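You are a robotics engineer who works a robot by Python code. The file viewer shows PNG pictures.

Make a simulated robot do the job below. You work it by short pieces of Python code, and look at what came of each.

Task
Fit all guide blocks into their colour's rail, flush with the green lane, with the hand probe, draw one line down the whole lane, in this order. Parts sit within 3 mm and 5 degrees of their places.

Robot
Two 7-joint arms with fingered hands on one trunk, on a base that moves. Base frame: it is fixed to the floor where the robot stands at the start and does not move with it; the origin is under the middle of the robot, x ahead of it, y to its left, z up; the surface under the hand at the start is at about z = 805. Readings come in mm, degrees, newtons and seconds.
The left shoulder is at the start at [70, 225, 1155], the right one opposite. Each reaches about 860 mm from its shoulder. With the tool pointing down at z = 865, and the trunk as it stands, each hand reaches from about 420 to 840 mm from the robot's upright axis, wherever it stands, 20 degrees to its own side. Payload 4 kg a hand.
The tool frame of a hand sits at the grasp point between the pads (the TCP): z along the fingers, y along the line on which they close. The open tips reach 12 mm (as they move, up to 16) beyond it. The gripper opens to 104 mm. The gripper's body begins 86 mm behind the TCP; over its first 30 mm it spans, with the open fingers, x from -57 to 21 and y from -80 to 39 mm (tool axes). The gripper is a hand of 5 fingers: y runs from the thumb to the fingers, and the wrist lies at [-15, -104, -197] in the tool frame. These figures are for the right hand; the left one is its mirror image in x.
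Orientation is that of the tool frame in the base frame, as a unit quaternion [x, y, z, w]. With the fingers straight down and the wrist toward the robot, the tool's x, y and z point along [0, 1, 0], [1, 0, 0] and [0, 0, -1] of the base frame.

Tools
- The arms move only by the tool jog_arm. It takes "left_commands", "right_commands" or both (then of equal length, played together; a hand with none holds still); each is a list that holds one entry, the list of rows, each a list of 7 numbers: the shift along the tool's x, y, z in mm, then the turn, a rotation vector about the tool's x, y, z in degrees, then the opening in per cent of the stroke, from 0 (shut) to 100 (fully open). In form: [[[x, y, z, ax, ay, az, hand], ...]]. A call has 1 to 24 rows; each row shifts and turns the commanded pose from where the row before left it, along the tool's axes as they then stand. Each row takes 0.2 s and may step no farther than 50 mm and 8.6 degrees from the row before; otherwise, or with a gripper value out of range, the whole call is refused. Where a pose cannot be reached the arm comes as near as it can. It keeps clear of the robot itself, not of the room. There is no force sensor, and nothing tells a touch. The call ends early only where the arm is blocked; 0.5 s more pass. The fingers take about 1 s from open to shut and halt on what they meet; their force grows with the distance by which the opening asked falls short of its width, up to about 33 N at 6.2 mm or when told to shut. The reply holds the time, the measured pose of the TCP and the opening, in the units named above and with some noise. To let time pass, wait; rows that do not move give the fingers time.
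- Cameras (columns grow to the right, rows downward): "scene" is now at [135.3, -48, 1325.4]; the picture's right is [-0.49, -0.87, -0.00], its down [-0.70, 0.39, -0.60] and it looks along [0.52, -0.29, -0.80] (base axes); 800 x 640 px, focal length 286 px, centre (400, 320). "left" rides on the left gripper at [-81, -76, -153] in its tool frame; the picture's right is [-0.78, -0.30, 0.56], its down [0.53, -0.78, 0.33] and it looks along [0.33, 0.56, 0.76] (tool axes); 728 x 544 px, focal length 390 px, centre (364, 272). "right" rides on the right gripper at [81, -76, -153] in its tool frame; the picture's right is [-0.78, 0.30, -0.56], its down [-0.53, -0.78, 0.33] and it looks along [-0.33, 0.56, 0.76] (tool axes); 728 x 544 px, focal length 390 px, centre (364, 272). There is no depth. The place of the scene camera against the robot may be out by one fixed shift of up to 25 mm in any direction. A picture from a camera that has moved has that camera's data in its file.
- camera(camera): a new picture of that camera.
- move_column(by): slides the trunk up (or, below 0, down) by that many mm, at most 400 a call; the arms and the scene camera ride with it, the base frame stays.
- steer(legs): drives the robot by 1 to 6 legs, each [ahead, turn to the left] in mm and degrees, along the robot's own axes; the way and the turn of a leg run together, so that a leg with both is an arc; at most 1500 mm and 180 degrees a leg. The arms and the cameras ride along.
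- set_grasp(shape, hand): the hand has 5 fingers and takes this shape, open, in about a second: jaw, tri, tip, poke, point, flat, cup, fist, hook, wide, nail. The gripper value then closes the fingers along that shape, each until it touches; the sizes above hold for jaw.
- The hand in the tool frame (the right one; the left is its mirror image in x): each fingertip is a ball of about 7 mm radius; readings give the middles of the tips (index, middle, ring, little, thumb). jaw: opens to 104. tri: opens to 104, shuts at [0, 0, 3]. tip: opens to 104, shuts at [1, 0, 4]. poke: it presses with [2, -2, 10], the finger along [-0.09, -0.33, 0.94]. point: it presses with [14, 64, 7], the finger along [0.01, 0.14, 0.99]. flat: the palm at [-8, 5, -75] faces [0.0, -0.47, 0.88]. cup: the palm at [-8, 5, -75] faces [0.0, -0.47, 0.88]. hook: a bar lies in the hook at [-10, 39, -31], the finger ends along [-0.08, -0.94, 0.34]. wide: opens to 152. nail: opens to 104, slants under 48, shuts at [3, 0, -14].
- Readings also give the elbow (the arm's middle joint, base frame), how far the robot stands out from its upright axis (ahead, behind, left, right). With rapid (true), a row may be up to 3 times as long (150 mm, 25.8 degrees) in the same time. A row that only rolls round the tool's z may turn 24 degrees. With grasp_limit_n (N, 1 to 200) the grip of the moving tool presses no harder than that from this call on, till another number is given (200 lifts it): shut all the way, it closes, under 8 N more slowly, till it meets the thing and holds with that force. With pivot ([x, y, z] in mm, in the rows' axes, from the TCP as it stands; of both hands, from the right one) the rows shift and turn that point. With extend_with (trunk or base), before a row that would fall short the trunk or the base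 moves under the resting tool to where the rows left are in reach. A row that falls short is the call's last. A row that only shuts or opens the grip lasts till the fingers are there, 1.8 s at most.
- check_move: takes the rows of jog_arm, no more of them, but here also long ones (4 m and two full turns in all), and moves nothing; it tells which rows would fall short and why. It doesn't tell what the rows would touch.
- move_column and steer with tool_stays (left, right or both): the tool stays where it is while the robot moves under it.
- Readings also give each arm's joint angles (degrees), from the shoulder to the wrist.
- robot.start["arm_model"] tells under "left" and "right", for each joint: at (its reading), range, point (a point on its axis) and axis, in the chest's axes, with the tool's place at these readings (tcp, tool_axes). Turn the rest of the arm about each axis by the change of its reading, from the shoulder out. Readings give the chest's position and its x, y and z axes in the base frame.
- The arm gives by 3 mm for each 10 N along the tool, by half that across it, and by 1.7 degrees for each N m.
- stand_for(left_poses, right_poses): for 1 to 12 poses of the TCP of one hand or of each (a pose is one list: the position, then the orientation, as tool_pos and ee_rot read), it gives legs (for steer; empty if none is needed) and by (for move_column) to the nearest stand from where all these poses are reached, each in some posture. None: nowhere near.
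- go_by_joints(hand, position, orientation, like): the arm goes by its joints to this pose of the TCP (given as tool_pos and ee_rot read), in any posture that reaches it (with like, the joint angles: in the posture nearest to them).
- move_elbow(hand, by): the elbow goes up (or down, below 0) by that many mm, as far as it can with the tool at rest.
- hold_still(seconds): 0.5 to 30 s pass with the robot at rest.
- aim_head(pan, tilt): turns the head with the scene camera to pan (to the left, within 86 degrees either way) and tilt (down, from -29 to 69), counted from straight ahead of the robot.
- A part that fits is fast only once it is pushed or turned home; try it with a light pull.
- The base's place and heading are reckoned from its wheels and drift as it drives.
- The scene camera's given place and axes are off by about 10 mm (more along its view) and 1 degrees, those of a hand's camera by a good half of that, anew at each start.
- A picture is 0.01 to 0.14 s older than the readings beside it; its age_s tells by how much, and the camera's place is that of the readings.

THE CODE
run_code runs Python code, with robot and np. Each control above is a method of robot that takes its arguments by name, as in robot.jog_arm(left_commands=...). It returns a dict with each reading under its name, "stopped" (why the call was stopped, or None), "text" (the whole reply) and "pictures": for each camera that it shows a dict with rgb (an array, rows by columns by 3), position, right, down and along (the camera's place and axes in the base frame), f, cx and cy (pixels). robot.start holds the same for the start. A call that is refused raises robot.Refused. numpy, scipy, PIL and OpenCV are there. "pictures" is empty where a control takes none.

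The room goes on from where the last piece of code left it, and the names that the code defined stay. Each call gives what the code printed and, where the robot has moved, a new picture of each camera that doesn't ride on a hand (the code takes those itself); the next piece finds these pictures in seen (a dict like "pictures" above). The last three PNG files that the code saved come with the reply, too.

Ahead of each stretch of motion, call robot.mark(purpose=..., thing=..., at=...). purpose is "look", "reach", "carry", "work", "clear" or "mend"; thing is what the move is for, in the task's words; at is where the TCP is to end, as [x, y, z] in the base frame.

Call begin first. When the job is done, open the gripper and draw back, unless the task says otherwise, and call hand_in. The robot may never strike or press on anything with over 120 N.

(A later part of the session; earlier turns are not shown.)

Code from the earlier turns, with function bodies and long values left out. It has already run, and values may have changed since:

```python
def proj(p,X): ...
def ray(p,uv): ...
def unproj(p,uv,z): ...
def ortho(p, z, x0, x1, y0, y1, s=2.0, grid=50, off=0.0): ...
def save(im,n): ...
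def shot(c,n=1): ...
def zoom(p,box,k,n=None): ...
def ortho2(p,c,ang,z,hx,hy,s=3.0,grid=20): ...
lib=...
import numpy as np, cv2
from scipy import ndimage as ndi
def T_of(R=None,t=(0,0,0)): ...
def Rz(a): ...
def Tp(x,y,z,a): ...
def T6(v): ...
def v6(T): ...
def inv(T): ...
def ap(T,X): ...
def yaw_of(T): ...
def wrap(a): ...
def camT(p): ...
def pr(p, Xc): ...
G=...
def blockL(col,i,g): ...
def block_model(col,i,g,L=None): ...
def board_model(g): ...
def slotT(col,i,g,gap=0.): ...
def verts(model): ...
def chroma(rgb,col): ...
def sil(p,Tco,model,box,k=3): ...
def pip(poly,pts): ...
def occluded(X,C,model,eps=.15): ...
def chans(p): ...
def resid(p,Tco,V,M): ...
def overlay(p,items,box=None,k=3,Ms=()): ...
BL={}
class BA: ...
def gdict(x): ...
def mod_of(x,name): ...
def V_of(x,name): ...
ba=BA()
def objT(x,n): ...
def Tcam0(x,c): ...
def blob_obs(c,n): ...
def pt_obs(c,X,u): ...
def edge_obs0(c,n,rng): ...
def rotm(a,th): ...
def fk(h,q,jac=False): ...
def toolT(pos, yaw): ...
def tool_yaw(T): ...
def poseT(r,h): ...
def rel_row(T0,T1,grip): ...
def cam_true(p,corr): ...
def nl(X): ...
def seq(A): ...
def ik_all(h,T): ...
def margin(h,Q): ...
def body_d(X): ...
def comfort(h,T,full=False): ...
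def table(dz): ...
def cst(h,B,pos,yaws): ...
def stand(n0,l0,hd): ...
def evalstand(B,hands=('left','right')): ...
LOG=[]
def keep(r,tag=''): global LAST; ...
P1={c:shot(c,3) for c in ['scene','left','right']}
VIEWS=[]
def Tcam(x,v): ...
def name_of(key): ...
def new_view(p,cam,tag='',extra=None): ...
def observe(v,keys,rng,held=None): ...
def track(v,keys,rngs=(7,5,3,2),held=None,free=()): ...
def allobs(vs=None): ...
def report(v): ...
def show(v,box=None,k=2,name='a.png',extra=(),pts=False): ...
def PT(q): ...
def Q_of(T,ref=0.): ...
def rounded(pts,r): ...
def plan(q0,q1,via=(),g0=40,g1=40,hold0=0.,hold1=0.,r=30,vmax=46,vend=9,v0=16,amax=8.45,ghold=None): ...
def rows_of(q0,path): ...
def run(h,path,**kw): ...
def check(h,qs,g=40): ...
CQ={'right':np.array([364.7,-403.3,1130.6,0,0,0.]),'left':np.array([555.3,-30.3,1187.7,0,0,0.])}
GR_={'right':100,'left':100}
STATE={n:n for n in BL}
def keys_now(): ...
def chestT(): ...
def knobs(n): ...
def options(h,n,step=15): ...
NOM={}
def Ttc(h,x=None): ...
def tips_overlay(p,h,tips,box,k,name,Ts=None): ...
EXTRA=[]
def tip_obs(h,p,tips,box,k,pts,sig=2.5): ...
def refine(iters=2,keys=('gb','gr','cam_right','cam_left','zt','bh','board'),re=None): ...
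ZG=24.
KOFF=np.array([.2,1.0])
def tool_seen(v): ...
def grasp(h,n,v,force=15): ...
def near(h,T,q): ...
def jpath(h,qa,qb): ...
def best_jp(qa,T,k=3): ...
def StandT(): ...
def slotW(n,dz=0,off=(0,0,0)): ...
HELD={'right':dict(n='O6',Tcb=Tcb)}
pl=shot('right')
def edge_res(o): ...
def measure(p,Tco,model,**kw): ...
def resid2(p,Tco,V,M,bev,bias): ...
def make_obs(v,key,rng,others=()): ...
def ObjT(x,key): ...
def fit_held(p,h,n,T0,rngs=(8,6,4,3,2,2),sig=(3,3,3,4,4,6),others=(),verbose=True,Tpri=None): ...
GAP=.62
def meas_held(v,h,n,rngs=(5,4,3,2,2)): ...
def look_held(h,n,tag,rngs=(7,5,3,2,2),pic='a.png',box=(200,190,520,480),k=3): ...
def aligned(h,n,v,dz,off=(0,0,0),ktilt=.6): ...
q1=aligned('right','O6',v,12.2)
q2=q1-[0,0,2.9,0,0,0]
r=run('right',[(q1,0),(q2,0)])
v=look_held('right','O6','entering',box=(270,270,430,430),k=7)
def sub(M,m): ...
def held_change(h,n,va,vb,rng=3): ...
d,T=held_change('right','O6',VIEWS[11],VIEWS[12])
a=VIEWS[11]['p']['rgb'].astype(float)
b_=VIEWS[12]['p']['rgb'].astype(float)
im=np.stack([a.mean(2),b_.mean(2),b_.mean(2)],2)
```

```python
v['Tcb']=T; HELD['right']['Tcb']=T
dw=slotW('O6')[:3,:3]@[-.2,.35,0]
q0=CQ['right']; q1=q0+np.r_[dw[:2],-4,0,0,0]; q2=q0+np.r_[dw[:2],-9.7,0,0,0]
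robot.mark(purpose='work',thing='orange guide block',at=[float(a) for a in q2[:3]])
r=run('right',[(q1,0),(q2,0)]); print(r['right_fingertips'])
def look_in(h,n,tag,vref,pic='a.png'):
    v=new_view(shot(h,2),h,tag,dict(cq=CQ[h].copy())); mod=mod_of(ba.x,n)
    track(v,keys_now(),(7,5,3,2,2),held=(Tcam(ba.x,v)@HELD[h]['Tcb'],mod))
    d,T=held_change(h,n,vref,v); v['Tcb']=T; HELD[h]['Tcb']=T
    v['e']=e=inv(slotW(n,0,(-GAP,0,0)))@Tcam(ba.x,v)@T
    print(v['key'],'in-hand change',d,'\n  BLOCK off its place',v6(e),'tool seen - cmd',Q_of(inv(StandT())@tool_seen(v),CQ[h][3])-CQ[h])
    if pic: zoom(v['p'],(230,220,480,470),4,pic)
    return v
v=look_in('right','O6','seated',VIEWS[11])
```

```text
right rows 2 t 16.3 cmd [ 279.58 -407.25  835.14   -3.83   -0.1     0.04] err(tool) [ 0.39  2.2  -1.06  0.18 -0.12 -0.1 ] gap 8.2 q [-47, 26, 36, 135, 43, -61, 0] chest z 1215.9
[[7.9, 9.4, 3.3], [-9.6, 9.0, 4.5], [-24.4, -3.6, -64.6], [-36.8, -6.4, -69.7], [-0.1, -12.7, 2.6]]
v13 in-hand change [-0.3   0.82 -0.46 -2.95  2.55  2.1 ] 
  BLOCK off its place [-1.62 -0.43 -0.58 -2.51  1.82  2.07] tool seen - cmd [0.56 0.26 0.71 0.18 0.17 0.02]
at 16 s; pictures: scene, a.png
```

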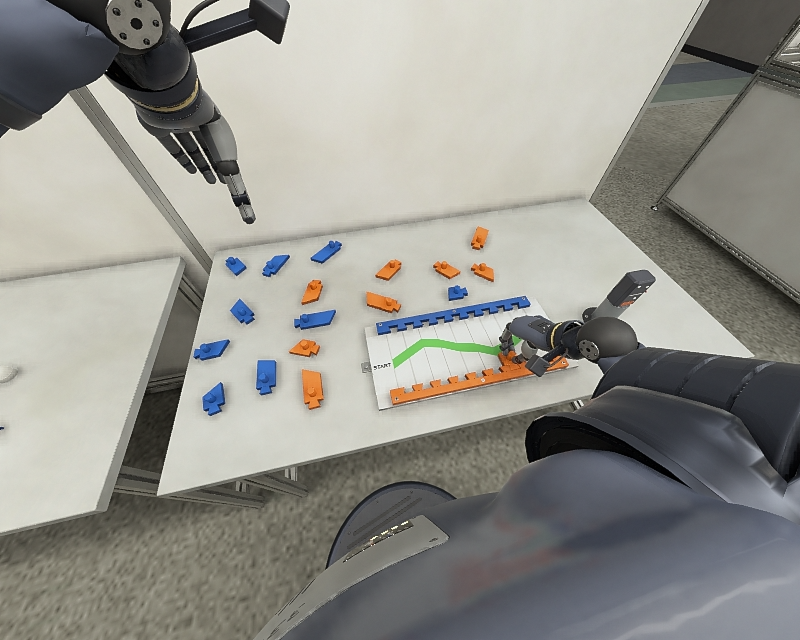

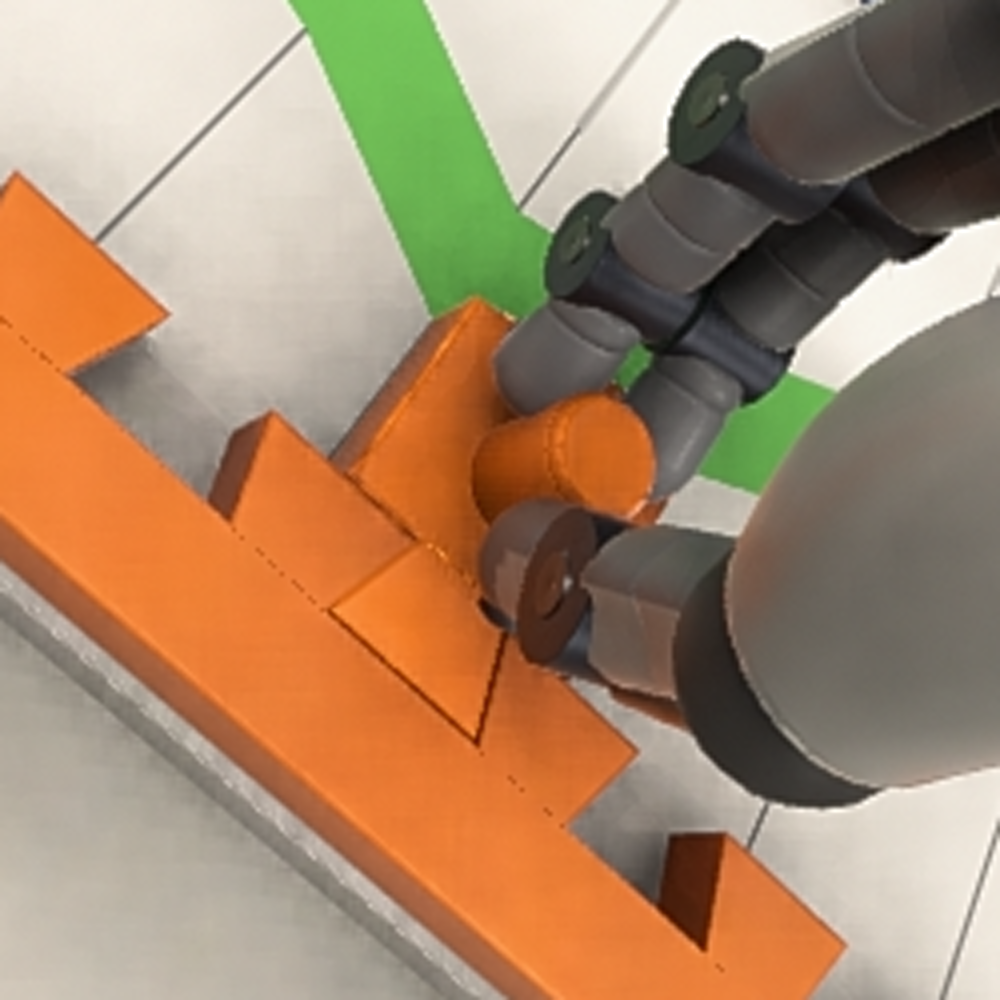

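```python
def hand_mask(ps,seed):
    m=np.ones(ps[0]['rgb'].shape[:2],bool)
    for p in ps:
        f=p['rgb'].astype(np.float32); m&=(f.mean(2)<172)&(chroma(f,'o')<55)&(chroma(f,'b')<48)&(chroma(f,'g')<25)
    m=ndi.binary_opening(ndi.binary_closing(np.pad(m,5,'edge'),iterations=2),iterations=2)[5:-5,5:-5]; lab,_=ndi.label(m)
    return ndi.binary_dilation(ndi.binary_fill_holes(lab==lab[seed[1],seed[0]]),iterations=4)
MASK={'right':hand_mask([pl,VIEWS[8]['p']],(650,400))}
MASKO={'right':hand_mask([VIEWS[6]['p']],(650,400))}
im=VIEWS[8]['p']['rgb'].copy(); im[MASK['right'],1]//=2; im2=VIEWS[6]['p']['rgb'].copy(); im2[MASKO['right'],1]//=2; save(np.concatenate([im,im2],1),'a.png')
def info(h,n,ph):
    """expected sd of lateral place of dovetail and far end for this grip"""
    g=gdict(ba.x); p=P1[h]; mod=mod_of(ba.x,n); V=verts(mod)
    Tcb=inv(Ttc(h))@inv(toolT([-g['k'],0,24],ph)); C=inv(Tcb)[:3,3]; mk=MASK[h] if h in MASK else MASK['right'][:,::-1]
    P_=mod[0]['poly']; J=[]; K=Tp(-g['k'],0,20,0)
    for j in range(8):
        a,b=P_[j],P_[(j+1)%8]; L=np.linalg.norm(b-a); no=np.array([(b-a)[1],-(b-a)[0],0])/L
        for z,w in ((g['t'],1.),(0,.6)):
            t=np.arange(1.5,L-1.4,1.5)/L; X=np.c_[a+t[:,None]*(b-a),np.full(len(t),z)]
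            if z==0 and no@(C-X[0])<20: continue
            uv=pr(p,ap(Tcb,X)); q=np.clip(uv.round().astype(int),0,[727,543]); ok=~mk[q[:,1],q[:,0]]&~occluded(X+.3*no,C,mod)&(uv[:,1]<535)
            if not ok.any(): continue
            d=uv[-1]-uv[0]; nn=np.array([d[1],-d[0]])/np.linalg.norm(d)
            Jj=np.stack([(pr(p,ap(Tcb@K@T6(e*.01)@inv(K),X[ok]))-uv[ok])@nn/.01 for e in np.eye(6)],1)
            Cn=np.eye(ok.sum())*.35**2+.2**2; J.append(w*Jj.T@np.linalg.inv(Cn)@Jj)
    Cv=np.linalg.inv(sum(J)+np.diag(1/np.array([2,2,.25,2,2,6.])**2)); L=max(blockL(BL[n]['col'],BL[n]['i'],G)); out=[]
    for X,ax in (([7,0,0],0),([7,0,0],1),([-L,0,0],1)):
        jj=np.array([(ap(K@T6(e*.01)@inv(K),X)-X)[ax]/.01 for e in np.eye(6)]); out.append(np.sqrt(jj@Cv@jj))
    return np.array(out)
for n in ('O8','O9'):
    print(n,' | '.join('%d: %s'%(ph,info('right',n,ph)) for ph in range(-180,180,30)))
```

```text
O8 -180: [0.16 0.16 0.21] | -150: [0.17 0.1  0.18] | -120: [0.17 0.11 0.42] | -90: [0.14 0.15 0.21] | -60: [0.12 0.23 0.25] | -30: [0.11 0.2  0.33] | 0: [0.16 0.16 0.2 ] | 30: [0.24 0.17 0.11] | 60: [0.18 0.19 0.12] | 90: [0.19 0.2  0.2 ] | 120: [0.09 0.2  0.19] | 150: [0.1  0.23 0.24]
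O9 -180: [0.13 0.15 0.16] | -150: [0.16 0.1  0.25] | -120: [0.2  0.1  0.29] | -90: [0.13 0.14 0.14] | -60: [0.08 0.16 0.17] | -30: [0.06 0.15 0.22] | 0: [0.08 0.14 0.17] | 30: [0.14 0.14 0.12] | 60: [0.13 0.14 0.12] | 90: [0.13 0.16 0.26] | 120: [0.08 0.17 0.3 ] | 150: [0.08 0.18 0.21]
at 16 s; pictures: a.png
```

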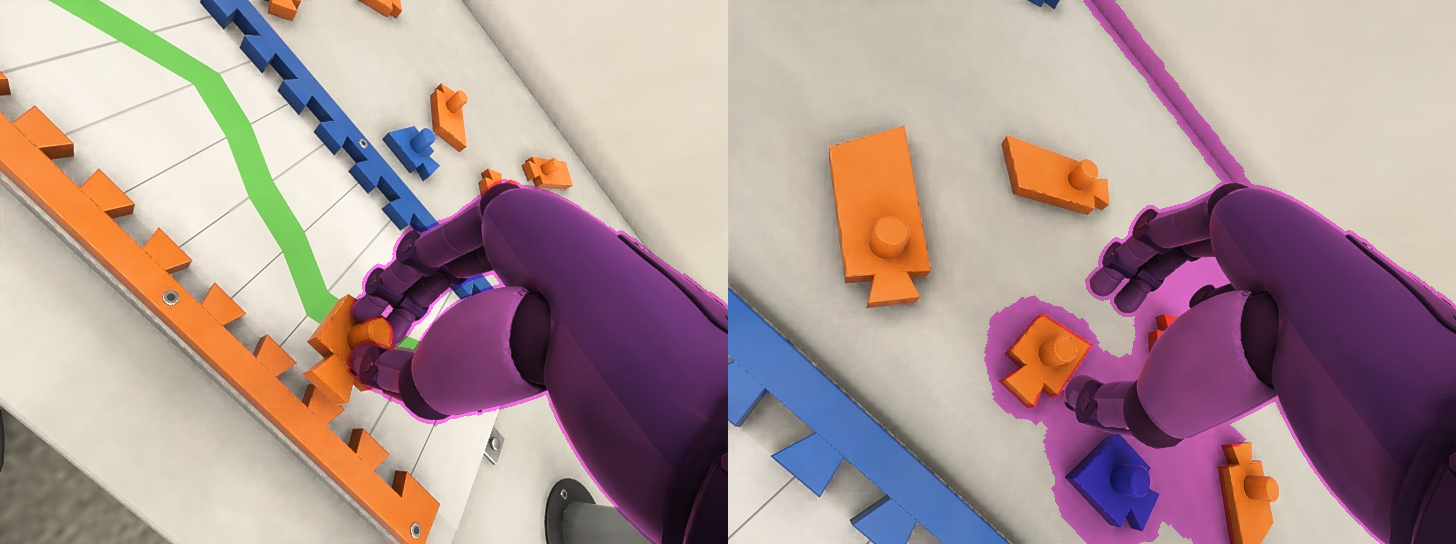

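```python
MASK['left']=MASK['right'][:,::-1].copy()
HOV=40.; TRAV=58.
def cands(h,n,phs=range(-180,180,15),maxrot=230,cmax=5):
    Ta,Tb=knobs(n); Ci=inv(chestT()); out=[]; q0=CQ[h]; rot=wrap(yaw_of(Tb)-yaw_of(Ta))
    for ph in phs:
        ca=comfort(h,Ci@toolT(Ta[:3,3]+[0,0,24],yaw_of(Ta)+ph)); cb=comfort(h,Ci@toolT(Tb[:3,3]+[0,0,40],yaw_of(Tb)+ph))
        if ca+cb>cmax: continue
        y0=q0[3]+wrap(yaw_of(Ta)+ph-q0[3])
        for ya in (y0,y0-360*np.sign(y0-q0[3])):
            if abs(ya-q0[3])>300: continue
            for rr in (rot,rot-360*np.sign(rot)):
                if abs(rr)>maxrot: continue
                qa=np.r_[Ta[:2,3],Ta[2,3]+ZG,ya,0,0]; qb=np.r_[Tb[:2,3],Tb[2,3]+ZG,ya+rr,0,0]; up=np.array([0,0,1,0,0,0.])
                if abs(ya-q0[3])+abs(rr)>700: continue
                t=check(h,[q0+up*35,qa+up*HOV,qa,qa+up*TRAV,qb+up*45,qb])
                if t.startswith('every'): out.append((ph,round(ya),round(ya+rr),round(abs(ya-q0[3])+abs(rr)),round(float(ca+cb),1),round(float(np.linalg.norm(info(h,n,ph))),2)))
    return out
for n in ['O8','O5','O7','O9']: print(n,cands('right',n))
print(LAST['clock'])
```

```text
O8 [(-165, -139, -2, 272, 2.7, 0.3), (-150, -124, 13, 257, 0.2, 0.26), (-135, -109, 28, 242, 0.0, 0.47), (-120, -94, 43, 227, 0.0, 0.46), (-105, -79, 58, 212, 0.0, 0.34), (-105, -79, -302, 298, 0.0, 0.34), (-90, -64, 73, 197, 0.0, 0.29), (-90, -64, -287, 283, 0.0, 0.29), (-75, -49, 88, 182, 0.0, 0.28), (-75, -49, -272, 268, 0.0, 0.28), (-60, -34, 103, 167, 0.0, 0.36), (-60, -34, -257, 253, 0.0, 0.36), (-45, -19, 118, 152, 0.0, 0.36), (-45, -19, -242, 238, 0.0, 0.36), (-30, -4, 133, 137, 0.0, 0.4), (-30, -4, -227, 223, 0.0, 0.4), (-15, 11, 148, 152, 0.1, 0.32), (-15, 11, -212, 238, 0.1, 0.32), (0, 26, 163, 167, 0.1, 0.3), (0, 26, -197, 253,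 0.1, 0.3), (15, 41, 178, 182, 0.3, 0.27), (30, 56, 193, 197, 3.0, 0.31)]
O5 [(-15, -80, -212, 208, 1.2, 0.31), (-15, -80, 148, 305, 1.2, 0.31), (0, -65, 163, 290, 0.2, 0.29), (15, -50, 178, 275, 0.3, 0.26), (30, -35, -167, 163, 0.4, 0.28), (30, -35, 193, 260, 0.4, 0.28), (45, -20, -152, 148, 0.4, 0.23), (60, -5, -137, 133, 0.3, 0.25), (75, 10, -122, 145, 0.2, 0.24), (90, 25, -107, 160, 0.2, 0.29), (105, 40, -92, 175, 0.8, 0.29), (120, 55, -77, 190, 3.9, 0.31)]
O7 [(-135, -115, 28, 255, 1.5, 0.47), (-120, -100, 43, 240, 0.2, 0.46), (-105, -85, 58, 225, 0.1, 0.31), (-105, -85, -302, 298, 0.1, 0.31), (-90, -70, 73, 210, 0.0, 0.31), (-90, -70, -287, 283, 0.0, 0.31), (-75, -55, 88, 195, 0.0, 0.28), (-60, -40, 103, 180, 0.0, 0.33), (-45, -25, 118, 165, 0.0, 0.3), (-30, -10, 133, 150, 0.0, 0.3), (-15, 5, 148, 152, 0.0, 0.26), (0, 20, 163, 167, 0.0, 0.27), (15, 35, 178, 182, 0.1, 0.3), (30, 50, 193, 197, 0.6, 0.33), (45, 65, 208, 212, 4.0, 0.25)]
O9 []
16.3
at 16 s; pictures: scene
```

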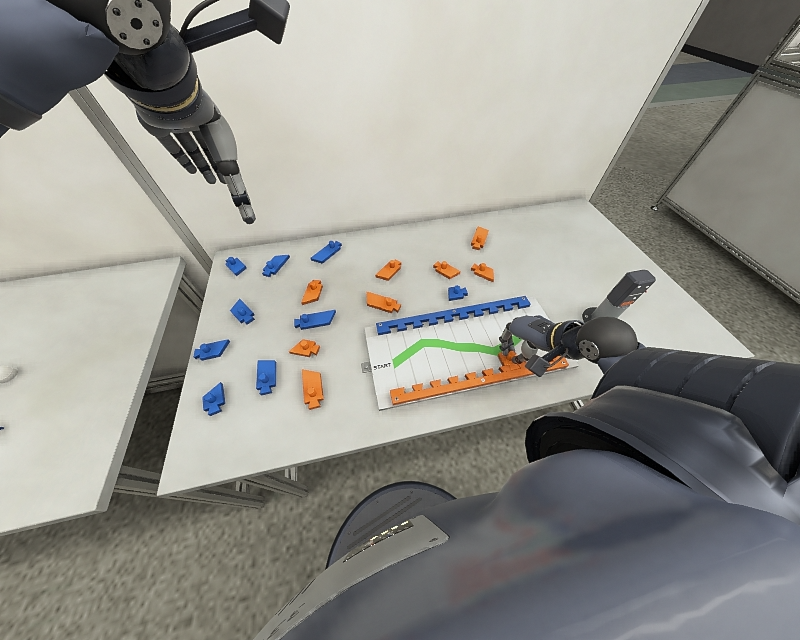

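```python
def thing(n): return ('orange' if n[0]=='O' else 'blue')+' guide block'
def release(h,n,g=25):
    robot.mark(purpose='clear',thing=thing(n),at=[float(a) for a in CQ[h][:3]])
    r=run(h,[(CQ[h].copy(),g)]); STATE[n]=n+'p'; ba.add(n+'p',[-GAP,0,0],np.array([1.,1.,1.5])); HELD.pop(h,None)
def goto_pick(h,n,ya,lift=True,pic='a.png'):
    Ta,Tb=knobs(n); q0=CQ[h]; qa=np.r_[Ta[:2,3],Ta[2,3]+ZG+HOV,ya,0,0]
    zt=max(qa[2]+12,q0[2]+38) if lift else qa[2]+25
    d=qa[:2]-q0[:2]; d/=np.linalg.norm(d)
    via=([np.r_[q0[:2],zt]] if lift else [])+[np.r_[qa[:2]-30*d,zt]]
    robot.mark(purpose='reach',thing=thing(n),at=[float(a) for a in qa[:3]-[0,0,HOV]])
    run(h,plan(q0,qa,via=via,g0=GR_[h],g1=38,hold0=20 if lift else 0,r=20,vend=14,v0=20))
    v=new_view(shot(h,2),h,'hover '+n,dict(cq=CQ[h].copy())); track(v,keys_now(),(9,7,5,3))
    for rng in (4,3,2): ba.solve(free=[v['key'],n],obs=observe(v,keys_now(),rng)+[o for o in allobs(VIEWS[:-1]) if o['n']==n],iters=3)
    report(v); print('  tool seen - cmd',Q_of(inv(StandT())@tool_seen(v),CQ[h][3])-CQ[h])
    if pic: show(v,(100,100,620,544),2,pic)
    return v
release('right','O6')
v=goto_pick('right','O8',26)
zoom(shot('scene',2),(360,290,600,420),6,'b.png');
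```

```text
right rows 1 t 17.8 cmd [ 279.58 -407.25  835.14   -3.83   -0.1     0.04] err(tool) [ 1.78  0.4   0.24  0.18 -0.12 -0.1 ] gap 25.4 q [-47, 26, 36, 135, 43, -61, 0] chest z 1215.8
right rows 8 t 20.3 cmd [ 541.56 -540.36  866.73   26.      0.      0.  ] err(tool) [-2.7  -0.72 -1.37 -0.32 -0.07  0.01] gap 38.3 q [23, 56, -6, 66, 79, -68, -47] chest z 1214.6
v14 right hover O8 [ 0.49  0.94  0.2   0.02  0.01 -0.09] board:52/0.76 O5:64/0.23 O7:92/0.17 O8:116/0.22 B9:128/0.27
  tool seen - cmd [ 1.52 -1.6  -0.59  0.04 -0.28  0.03]
at 20 s; pictures: scene, a.png, b.png
```

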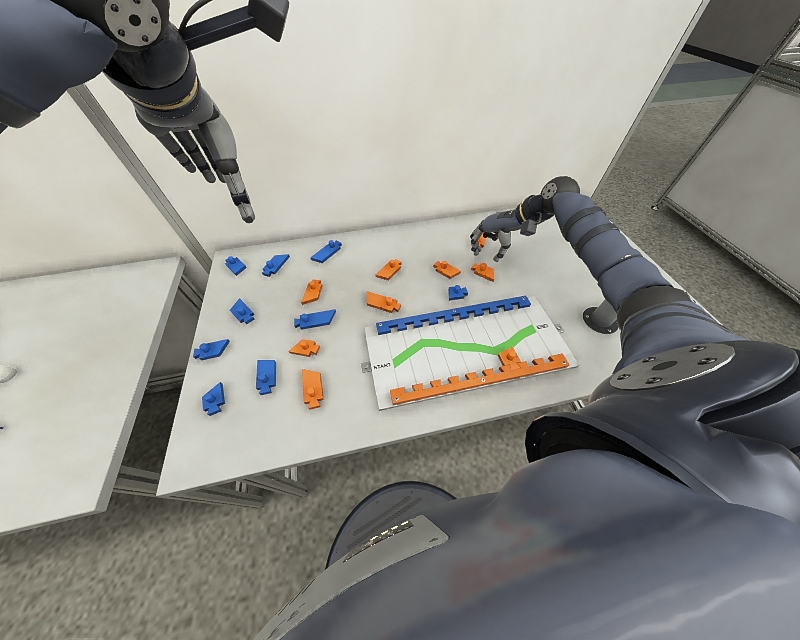

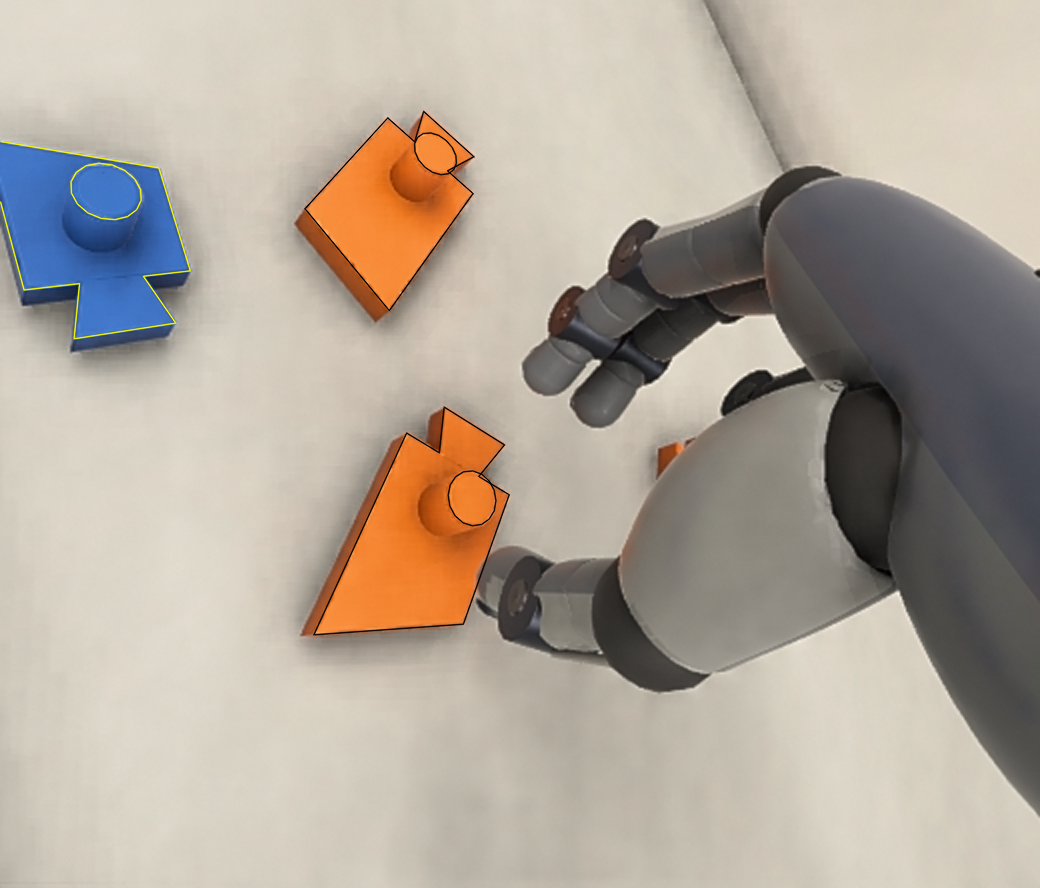

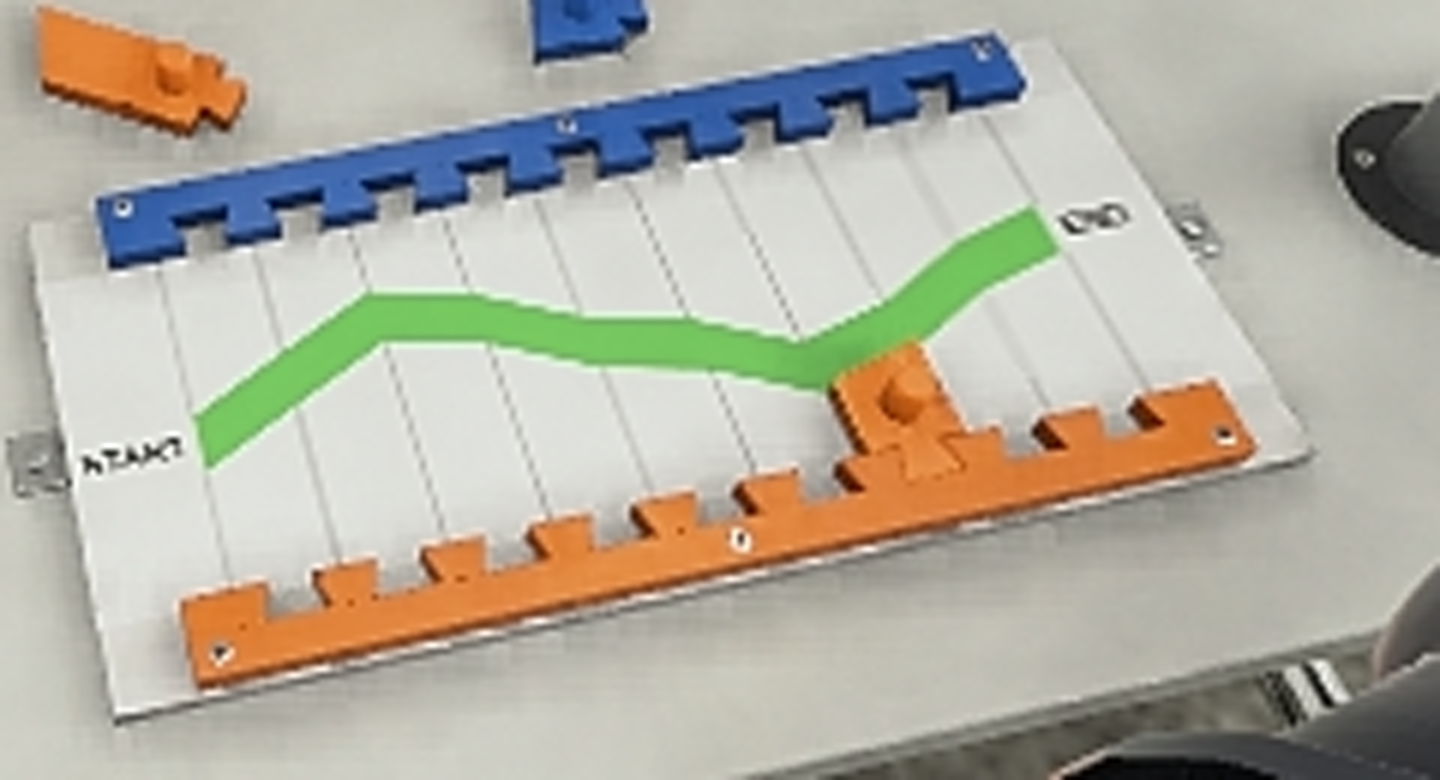

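```python
def grasp(h,n,v,force=15,kp=.4,pic='a.png'):
    Si=inv(StandT()); Tk=Si@ObjT(ba.x,n)@Tp(-gdict(ba.x)['k'],0,0,0); err=(Si@tool_seen(v))[:3,3]-CQ[h][:3]
    q0=CQ[h]; q1=q0.copy(); q1[:3]=Tk[:3,3]+[0,0,ZG]-PT(q0)[:3,:3]@[KOFF[0]*(1 if h=='right' else -1),KOFF[1],0]-kp*err
    path=plan(q0,q1,via=[np.r_[q1[:2],(q0[2]*.6+q1[2]*.4)]],g0=GR_[h],g1=30,r=10,vend=5)+[(q1,0)]
    robot.mark(purpose='reach',thing=thing(n),at=[float(a) for a in q1[:3]])
    r=run(h,path,grasp_limit_n=force); print('  tips',[r[h+'_fingertips'][k] for k in (0,1,4)])
    STATE[n]=None
    vg=new_view(shot(h,2),h,'grasp '+n,dict(cq=CQ[h].copy(),mask=MASK[h])); track(vg,keys_now(),(7,5,3,2)); report(vg)
    T0=inv(Tcam(ba.x,vg))@ObjT(ba.x,n)
    T,M=fit_held(vg['p'],h,n,T0,sig=(3,3,.3,1,1,6))
    HELD[h]=dict(n=n,Tcb=T,Tg=T); vg['Tcb']=T
    print('  knob foot in tool',(Ttc(h)@T@Tp(-gdict(ba.x)['k'],0,0,0))[:3,3],'tool seen - cmd',Q_of(Si@tool_seen(vg),CQ[h][3])-CQ[h])
    if pic: save(overlay(vg['p'],[(T,mod_of(ba.x,n))],(200,190,520,480),3,[M]),pic)
    return vg
_measure1=measure
def measure(p,Tco,model,**kw):
    if kw.get('mask') is None and 'mask' in p: kw['mask']=p['mask']
    return _measure1(p,Tco,model,**kw)
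_shot=shot
def shot(c,n=1):
    p=_shot(c,n)
    if c in MASK and GR_[c]==0: p['mask']=MASK[c]
    return p
ba.solve(obs=allobs()+EXTRA,iters=2)
vg=grasp('right','O8',v)
```

```text
right rows 4 t 23.2 cmd [ 539.57 -539.9   826.97   26.      0.      0.  ] err(tool) [-0.02 -1.08 -0.83 -0.32 -0.07  0.01] gap 8.6 q [22, 53, -6, 62, 79, -64, -51] chest z 1214.6
  tips [[9.0, 8.7, 3.6], [-8.9, 9.3, 3.7], [0.8, -12.7, 2.5]]
v15 right grasp O8 [-0.67 -0.54  1.25  0.02 -0.03 -0.04] board:57/0.19 O7:95/0.25 B9:143/0.21
held n 142 res 0.27 inl 125 d [-1.91  0.23  0.25  1.34  0.27 -2.44] sd [0.18 0.12 0.26 0.29 0.64 0.27]
  knob foot in tool [ 0.33 -0.58 23.06] tool seen - cmd [-0.22 -0.2  -1.07  0.01 -0.31 -0.02]
at 23 s; pictures: scene, a.png
```

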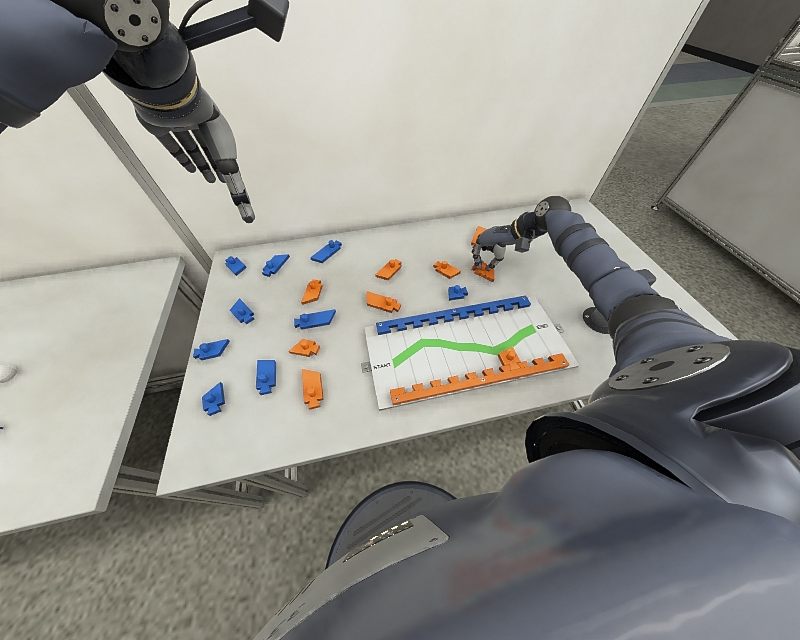

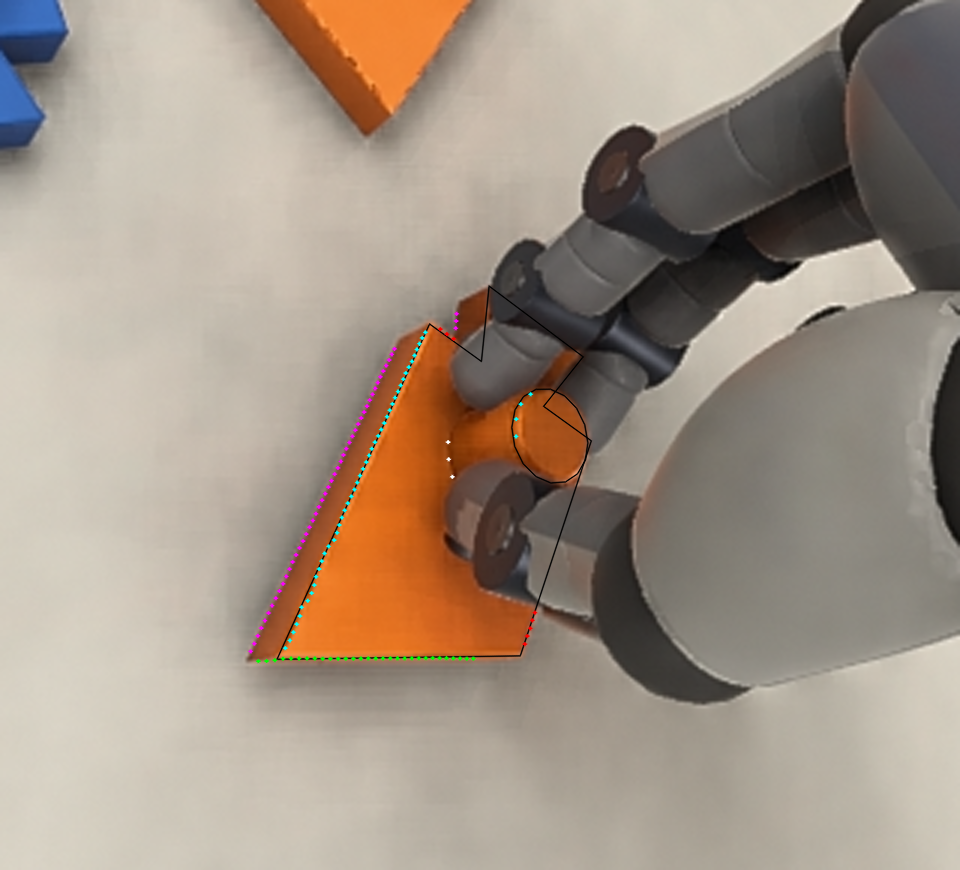

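```python
def fit_held(p,h,n,T0,rngs=(8,6,4,3,2,2),sig=(3,3,3,4,4,6),others=(),verbose=True,Tpri=None,filt=None):
    g=gdict(ba.x); K=Tp(-g['k'],0,20,0); mod=mod_of(ba.x,n); V=verts(mod); b=BA(); bias=ba.x['bias_'+h]; bev=ba.x['bev']
    Tr=T0 if Tpri is None else Tpri
    b.add('d',v6(inv(Tr@K)@T0@K),np.array(sig,float),mu=np.zeros(6))
    Tf=lambda x:Tr@K@T6(x['d'])@inv(K)
    for it,rng in enumerate(rngs):
        T=Tf(b.x); M=measure(p,T,mod,rng=rng,step=2.5,others=[(inv(To)@T,mo) for To,mo in others])
        if filt: M=sub(M,filt(M))
        gid=np.minimum(M['i0'],16)*5+M['typ']; u,first,gi=np.unique(gid,return_index=True,return_inverse=True)
        soft=(M['typ']==1)&((M['bev']==1)|(M['i0']>=16))
        se=np.where(soft,.6,np.where(M['typ']==4,.45,np.where(M['typ']==3,.3,.18)))[first]
        b.add('e',np.zeros(len(u)),se*(1 if it>=len(rngs)-2 else .3))
        b.obs=[dict(deps=['d','e'],f=lambda x:resid2(p,Tf(x),V,M,bev,bias)+x['e'][gi],sig=.45,w=np.where(soft,.25,1.),c=rng/4)]; b.solve(iters=4)
    r=b.obs[0]['f'](b.x)
    if verbose: print('  held n',len(r),'res %.2f'%(1.48*np.median(np.abs(r))),'inl',int((np.abs(r)<.6).sum()),'d',b.x['d'],'sd',b.sd['d'])
    return Tf(b.x),M
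T,M=fit_held(vg['p'],'right','O8',inv(Tcam(ba.x,vg))@ObjT(ba.x,'O8'),sig=(3,3,.2,.7,.7,6))
HELD['right']=dict(n='O8',Tcb=T,Tg=T)
def carry(h,n,yb,dz=17.,settle=2):
    q0=CQ[h]; Ttb=Ttc(h)@HELD[h]['Tcb']; S=inv(StandT())@slotW(n,dz,(-GAP,0,0))
    q1=Q_of(S@inv(Ttb),yb); q1[4:]=0
    Tk=PT(q1)@Ttb; q1[:3]+=S[:3,3]-Tk[:3,3]
    zt=q1[2]-dz+44; d=q1[:2]-q0[:2]; d/=np.linalg.norm(d)
    path=plan(q0,q1,via=[np.r_[q0[:2],zt],np.r_[q1[:2],zt]],g0=0,g1=0,hold0=30,hold1=24,r=18,vend=6,v0=18)+[(q1,0)]*settle
    robot.mark(purpose='carry',thing=thing(n),at=[float(a) for a in q1[:3]-[0,0,dz]])
    r=run(h,path); print('  tips',[r[h+'_fingertips'][k] for k in (0,1,4)])
    return look_held(h,n,'over slot')
v=carry('right','O8',163)
```

```text
held n 138 res 0.14 inl 124 d [-1.58  0.21  0.08  0.71  0.51 -2.74] sd [0.2  0.16 0.19 0.5  0.4  0.15]
right rows 21 t 27.5 cmd [ 267.21 -444.22  852.36  165.95    0.      0.  ] err(tool) [-2.54  0.65 -1.44 -0.11 -0.23  0.08] gap 8.3 q [4, 79, -26, 107, 94, -103, -144] chest z 1216.5
  tips [[8.8, 8.2, 3.3], [-8.9, 9.3, 3.7], [-0.4, -13.2, 2.9]]
  held n 66 res 0.28 inl 59 d [ 0.24 -0.1   0.05  0.95  1.17  2.27] sd [0.24 0.2  0.24 0.97 0.58 0.24]
v16 right over slot [ 1.71 -0.63  2.56  0.12  0.03  0.  ] board:352/0.19 O6p:22/1.24
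  BLOCK off its place [ 1.51 -2.59 16.68  1.58  1.77  2.2 ] tool seen - cmd [-0.56  3.7   0.   -0.07 -0.22 -0.1 ]
at 28 s; pictures: scene, a.png
```

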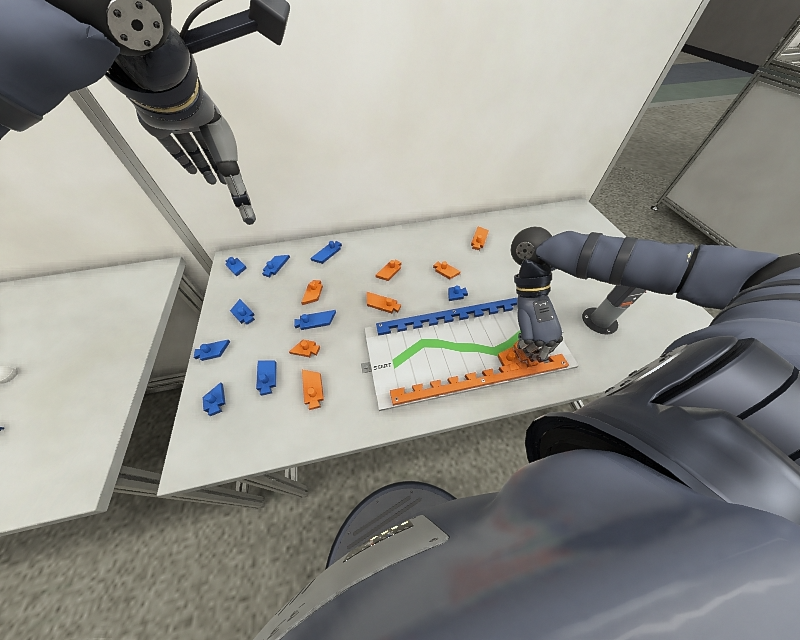

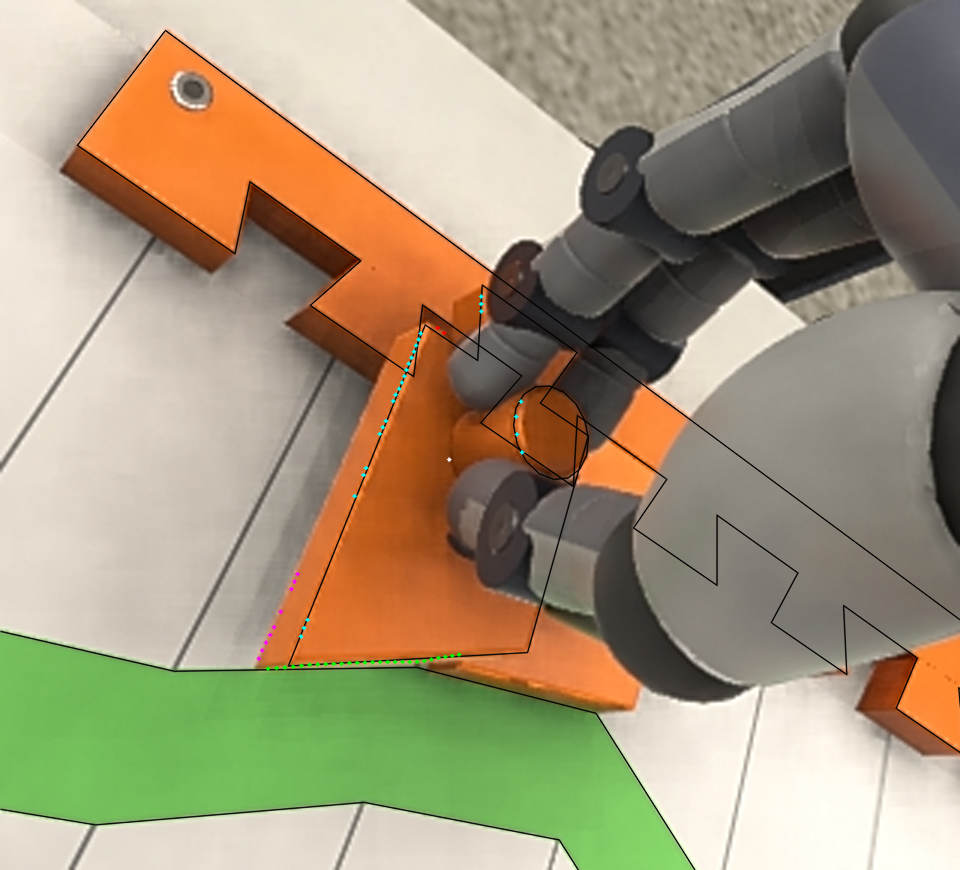

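```python
src=lib[lib.index('def measure('):lib.index('def resid(')].replace('def measure(','def _measure0(').replace("else: L=[(0,1),(n,2)]","else: L=[(0,1),(n,2)]+([(n,0)] if sw>3.5 else [])")
src=src.replace("ok&=(b>=a)&(b>=c)&(b>np.where((typ==0)|(typ==4),12,5))","ok&=(b>=a)&(b>=c)&(b>np.where((typ==0)|(typ==4),12,np.where(typ==2,9,5)))")
src=src.replace("ok&=np.abs(d)<rng","ok&=np.abs(d)<rng; ok&=~(((typ==0)|(typ==4))&(cout>.45*cin+10))")
exec(src)
for vv in VIEWS: observe(vv,vv['keys'],2.5,vv['held'])
refine(keys=('gb','gr','bev','bias_right','cam_right','zt','zp','bh','board','O6p'),re=VIEWS[-3:])
report(v)
T,M=fit_held(vg['p'],'right','O8',inv(Tcam(ba.x,vg))@ObjT(ba.x,'O8'),sig=(3,3,.2,.7,.7,6)); HELD['right']['Tg']=T
meas_held(v,'right','O8'); print(v6(inv(slotW('O8',0,(-GAP,0,0)))@Tcam(ba.x,v)@v['Tcb']),Q_of(tool_seen(v),CQ['right'][3])-CQ['right'])
Ti=inv(Tcam(ba.x,v)); save(overlay(v['p'],[(Ti@ObjT(ba.x,'O6p'),mod_of(ba.x,'O6')),(v['Tcb'],mod_of(ba.x,'O8'))],(260,260,440,450),6,[v['Mh']]+[o['M'] for o in v['obs'] if o['n']=='O6p']),'a.png')
```

```text
gb [38.75 15.07 23.68 14.03 10.45 15.34  7.58 18.42 -1.72] [0.04 0.2  0.18 0.04 0.08 0.05 0.05 0.07 0.05]
gr [ 73.97  11.54  29.8  199.8   16.25  24.87  13.82  12.14] [0.03 0.03 0.02 0.06 0.06 0.06 0.02 0.05]
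bev [ 0.23 -0.18 -0.15 -0.01] [0.04 0.07 0.03 0.04]
bias_right [-0.13  0.    0.19  0.1  -1.06 -0.28  0.12 -0.05  0.13 -1.27 -0.27  0.    0.    0.   -0.8 ] [0.02 0.03 0.03 0.06 0.11 0.03 0.03 0.03 0.08 0.19 0.06 0.3  0.3  0.3  0.3 ]
cam_right [-3.72  3.34 -2.79 -0.06 -0.47 -0.06] [0.49 0.39 0.74 0.04 0.04 0.06]
zt [802.02] [0.89]
Traceback (most recent call last):
  File "code36", line 7, in <module>
    refine(keys=('gb','gr','bev','bias_right','cam_right','zt','zp','bh','board','O6p'),re=VIEWS[-3:])
    ~~~~~~^^^^^^^^^^^^^^^^^^^^^^^^^^^^^^^^^^^^^^^^^^^^^^^^^^^^^^^^^^^^^^^^^^^^^^^^^^^^^^^^^^^^^^^^^^^^
  File "code17", line 6, in refine
    for k in keys: print(k,ba.x[k],ba.sd[k])
                                   ~~~~~^^^
KeyError: 'zp'
at 28 s; pictures: none, as the robot has not moved
```

```python
def refine(iters=2,keys=('gb','gr','cam_right','cam_left','zt','bh','board'),re=None):
    for it in range(iters):
        ba.solve(obs=allobs()+EXTRA,iters=2)
        for v in (VIEWS[-3:] if re is None else re): observe(v,v['keys'],2,v['held'])
    for k in keys: print(k,ba.x[k],ba.sd.get(k))
report(v); print(ba.x['board'],ba.x['bh'])
T,M=fit_held(vg['p'],'right','O8',inv(Tcam(ba.x,vg))@ObjT(ba.x,'O8'),sig=(3,3,.2,.7,.7,6)); HELD['right']['Tg']=T
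meas_held(v,'right','O8'); print(v6(inv(slotW('O8',0,(-GAP,0,0)))@Tcam(ba.x,v)@v['Tcb']),Q_of(tool_seen(v),CQ['right'][3])-CQ['right'])
Ti=inv(Tcam(ba.x,v)); save(overlay(v['p'],[(Ti@ObjT(ba.x,'O6p'),mod_of(ba.x,'O6')),(v['Tcb'],mod_of(ba.x,'O8'))],(260,260,440,450),6,[v['Mh']]),'a.png')
for vv in VIEWS[6:]: print(vv['key'],vv['tag'],Q_of(tool_seen(vv),vv['cq'][3])-vv['cq'],ba.x[vv['key']][:3])
```

```text
v16 right over slot [ 0.15 -0.08  0.49 -0.03 -0.03 -0.06] board:411/0.20
[ 359.08 -347.32  -16.8 ] [9.18]
  held n 191 res 0.10 inl 177 d [-1.45  0.19  0.08  0.78  0.59 -2.71] sd [0.2  0.15 0.19 0.5  0.37 0.14]
  held n 102 res 0.13 inl 99 d [ 0.02 -0.11  0.01  0.89  1.56  1.67] sd [0.23 0.2  0.24 0.84 0.6  0.24]
[ 1.28 -2.89 16.84  1.53  2.43  1.55] [ 1.53  1.63  0.33 -0.09 -0.05 -0.13]
v6 hover O6 [-2.48  0.04 -1.93 -0.13  0.02 -0.06] [-1.16  0.58  0.29]
v7 grasp O6 [-2.01 -0.83 -1.61 -0.13 -0.04 -0.06] [-1.33  0.6   0.33]
v8 over slot [-0.17  0.12 -0.35 -0.28  0.18  0.05] [ 0.65 -0.88 -0.8 ]
v9 near slot [-0.79  0.56 -0.04  0.21  0.18  0.09] [ 0.28 -1.31 -1.13]
v10 at slot [-0.29 -0.4  -0.19  0.19  0.29  0.06] [ 0.67 -0.44 -0.64]
v11 again [-0.29 -0.4  -0.19  0.19  0.29  0.06] [ 0.66 -0.44 -0.64]
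v12 entering [-0.12  0.36 -0.69  0.15  0.29  0.02] [ 0.76  0.13 -0.28]
v13 seated [0.34 0.6  0.71 0.16 0.21 0.02] [ 1.09 -0.32  0.02]
v14 hover O8 [ 1.05 -1.65 -1.09 -0.   -0.29  0.05] [-0.02  1.31  0.29]
v15 grasp O8 [-0.47 -0.6  -1.   -0.   -0.33 -0.01] [-0.56 -0.07  1.05]
v16 over slot [ 1.53  1.63  0.33 -0.09 -0.05 -0.13] [ 0.15 -0.08  0.49]
at 28 s; pictures: a.png
```

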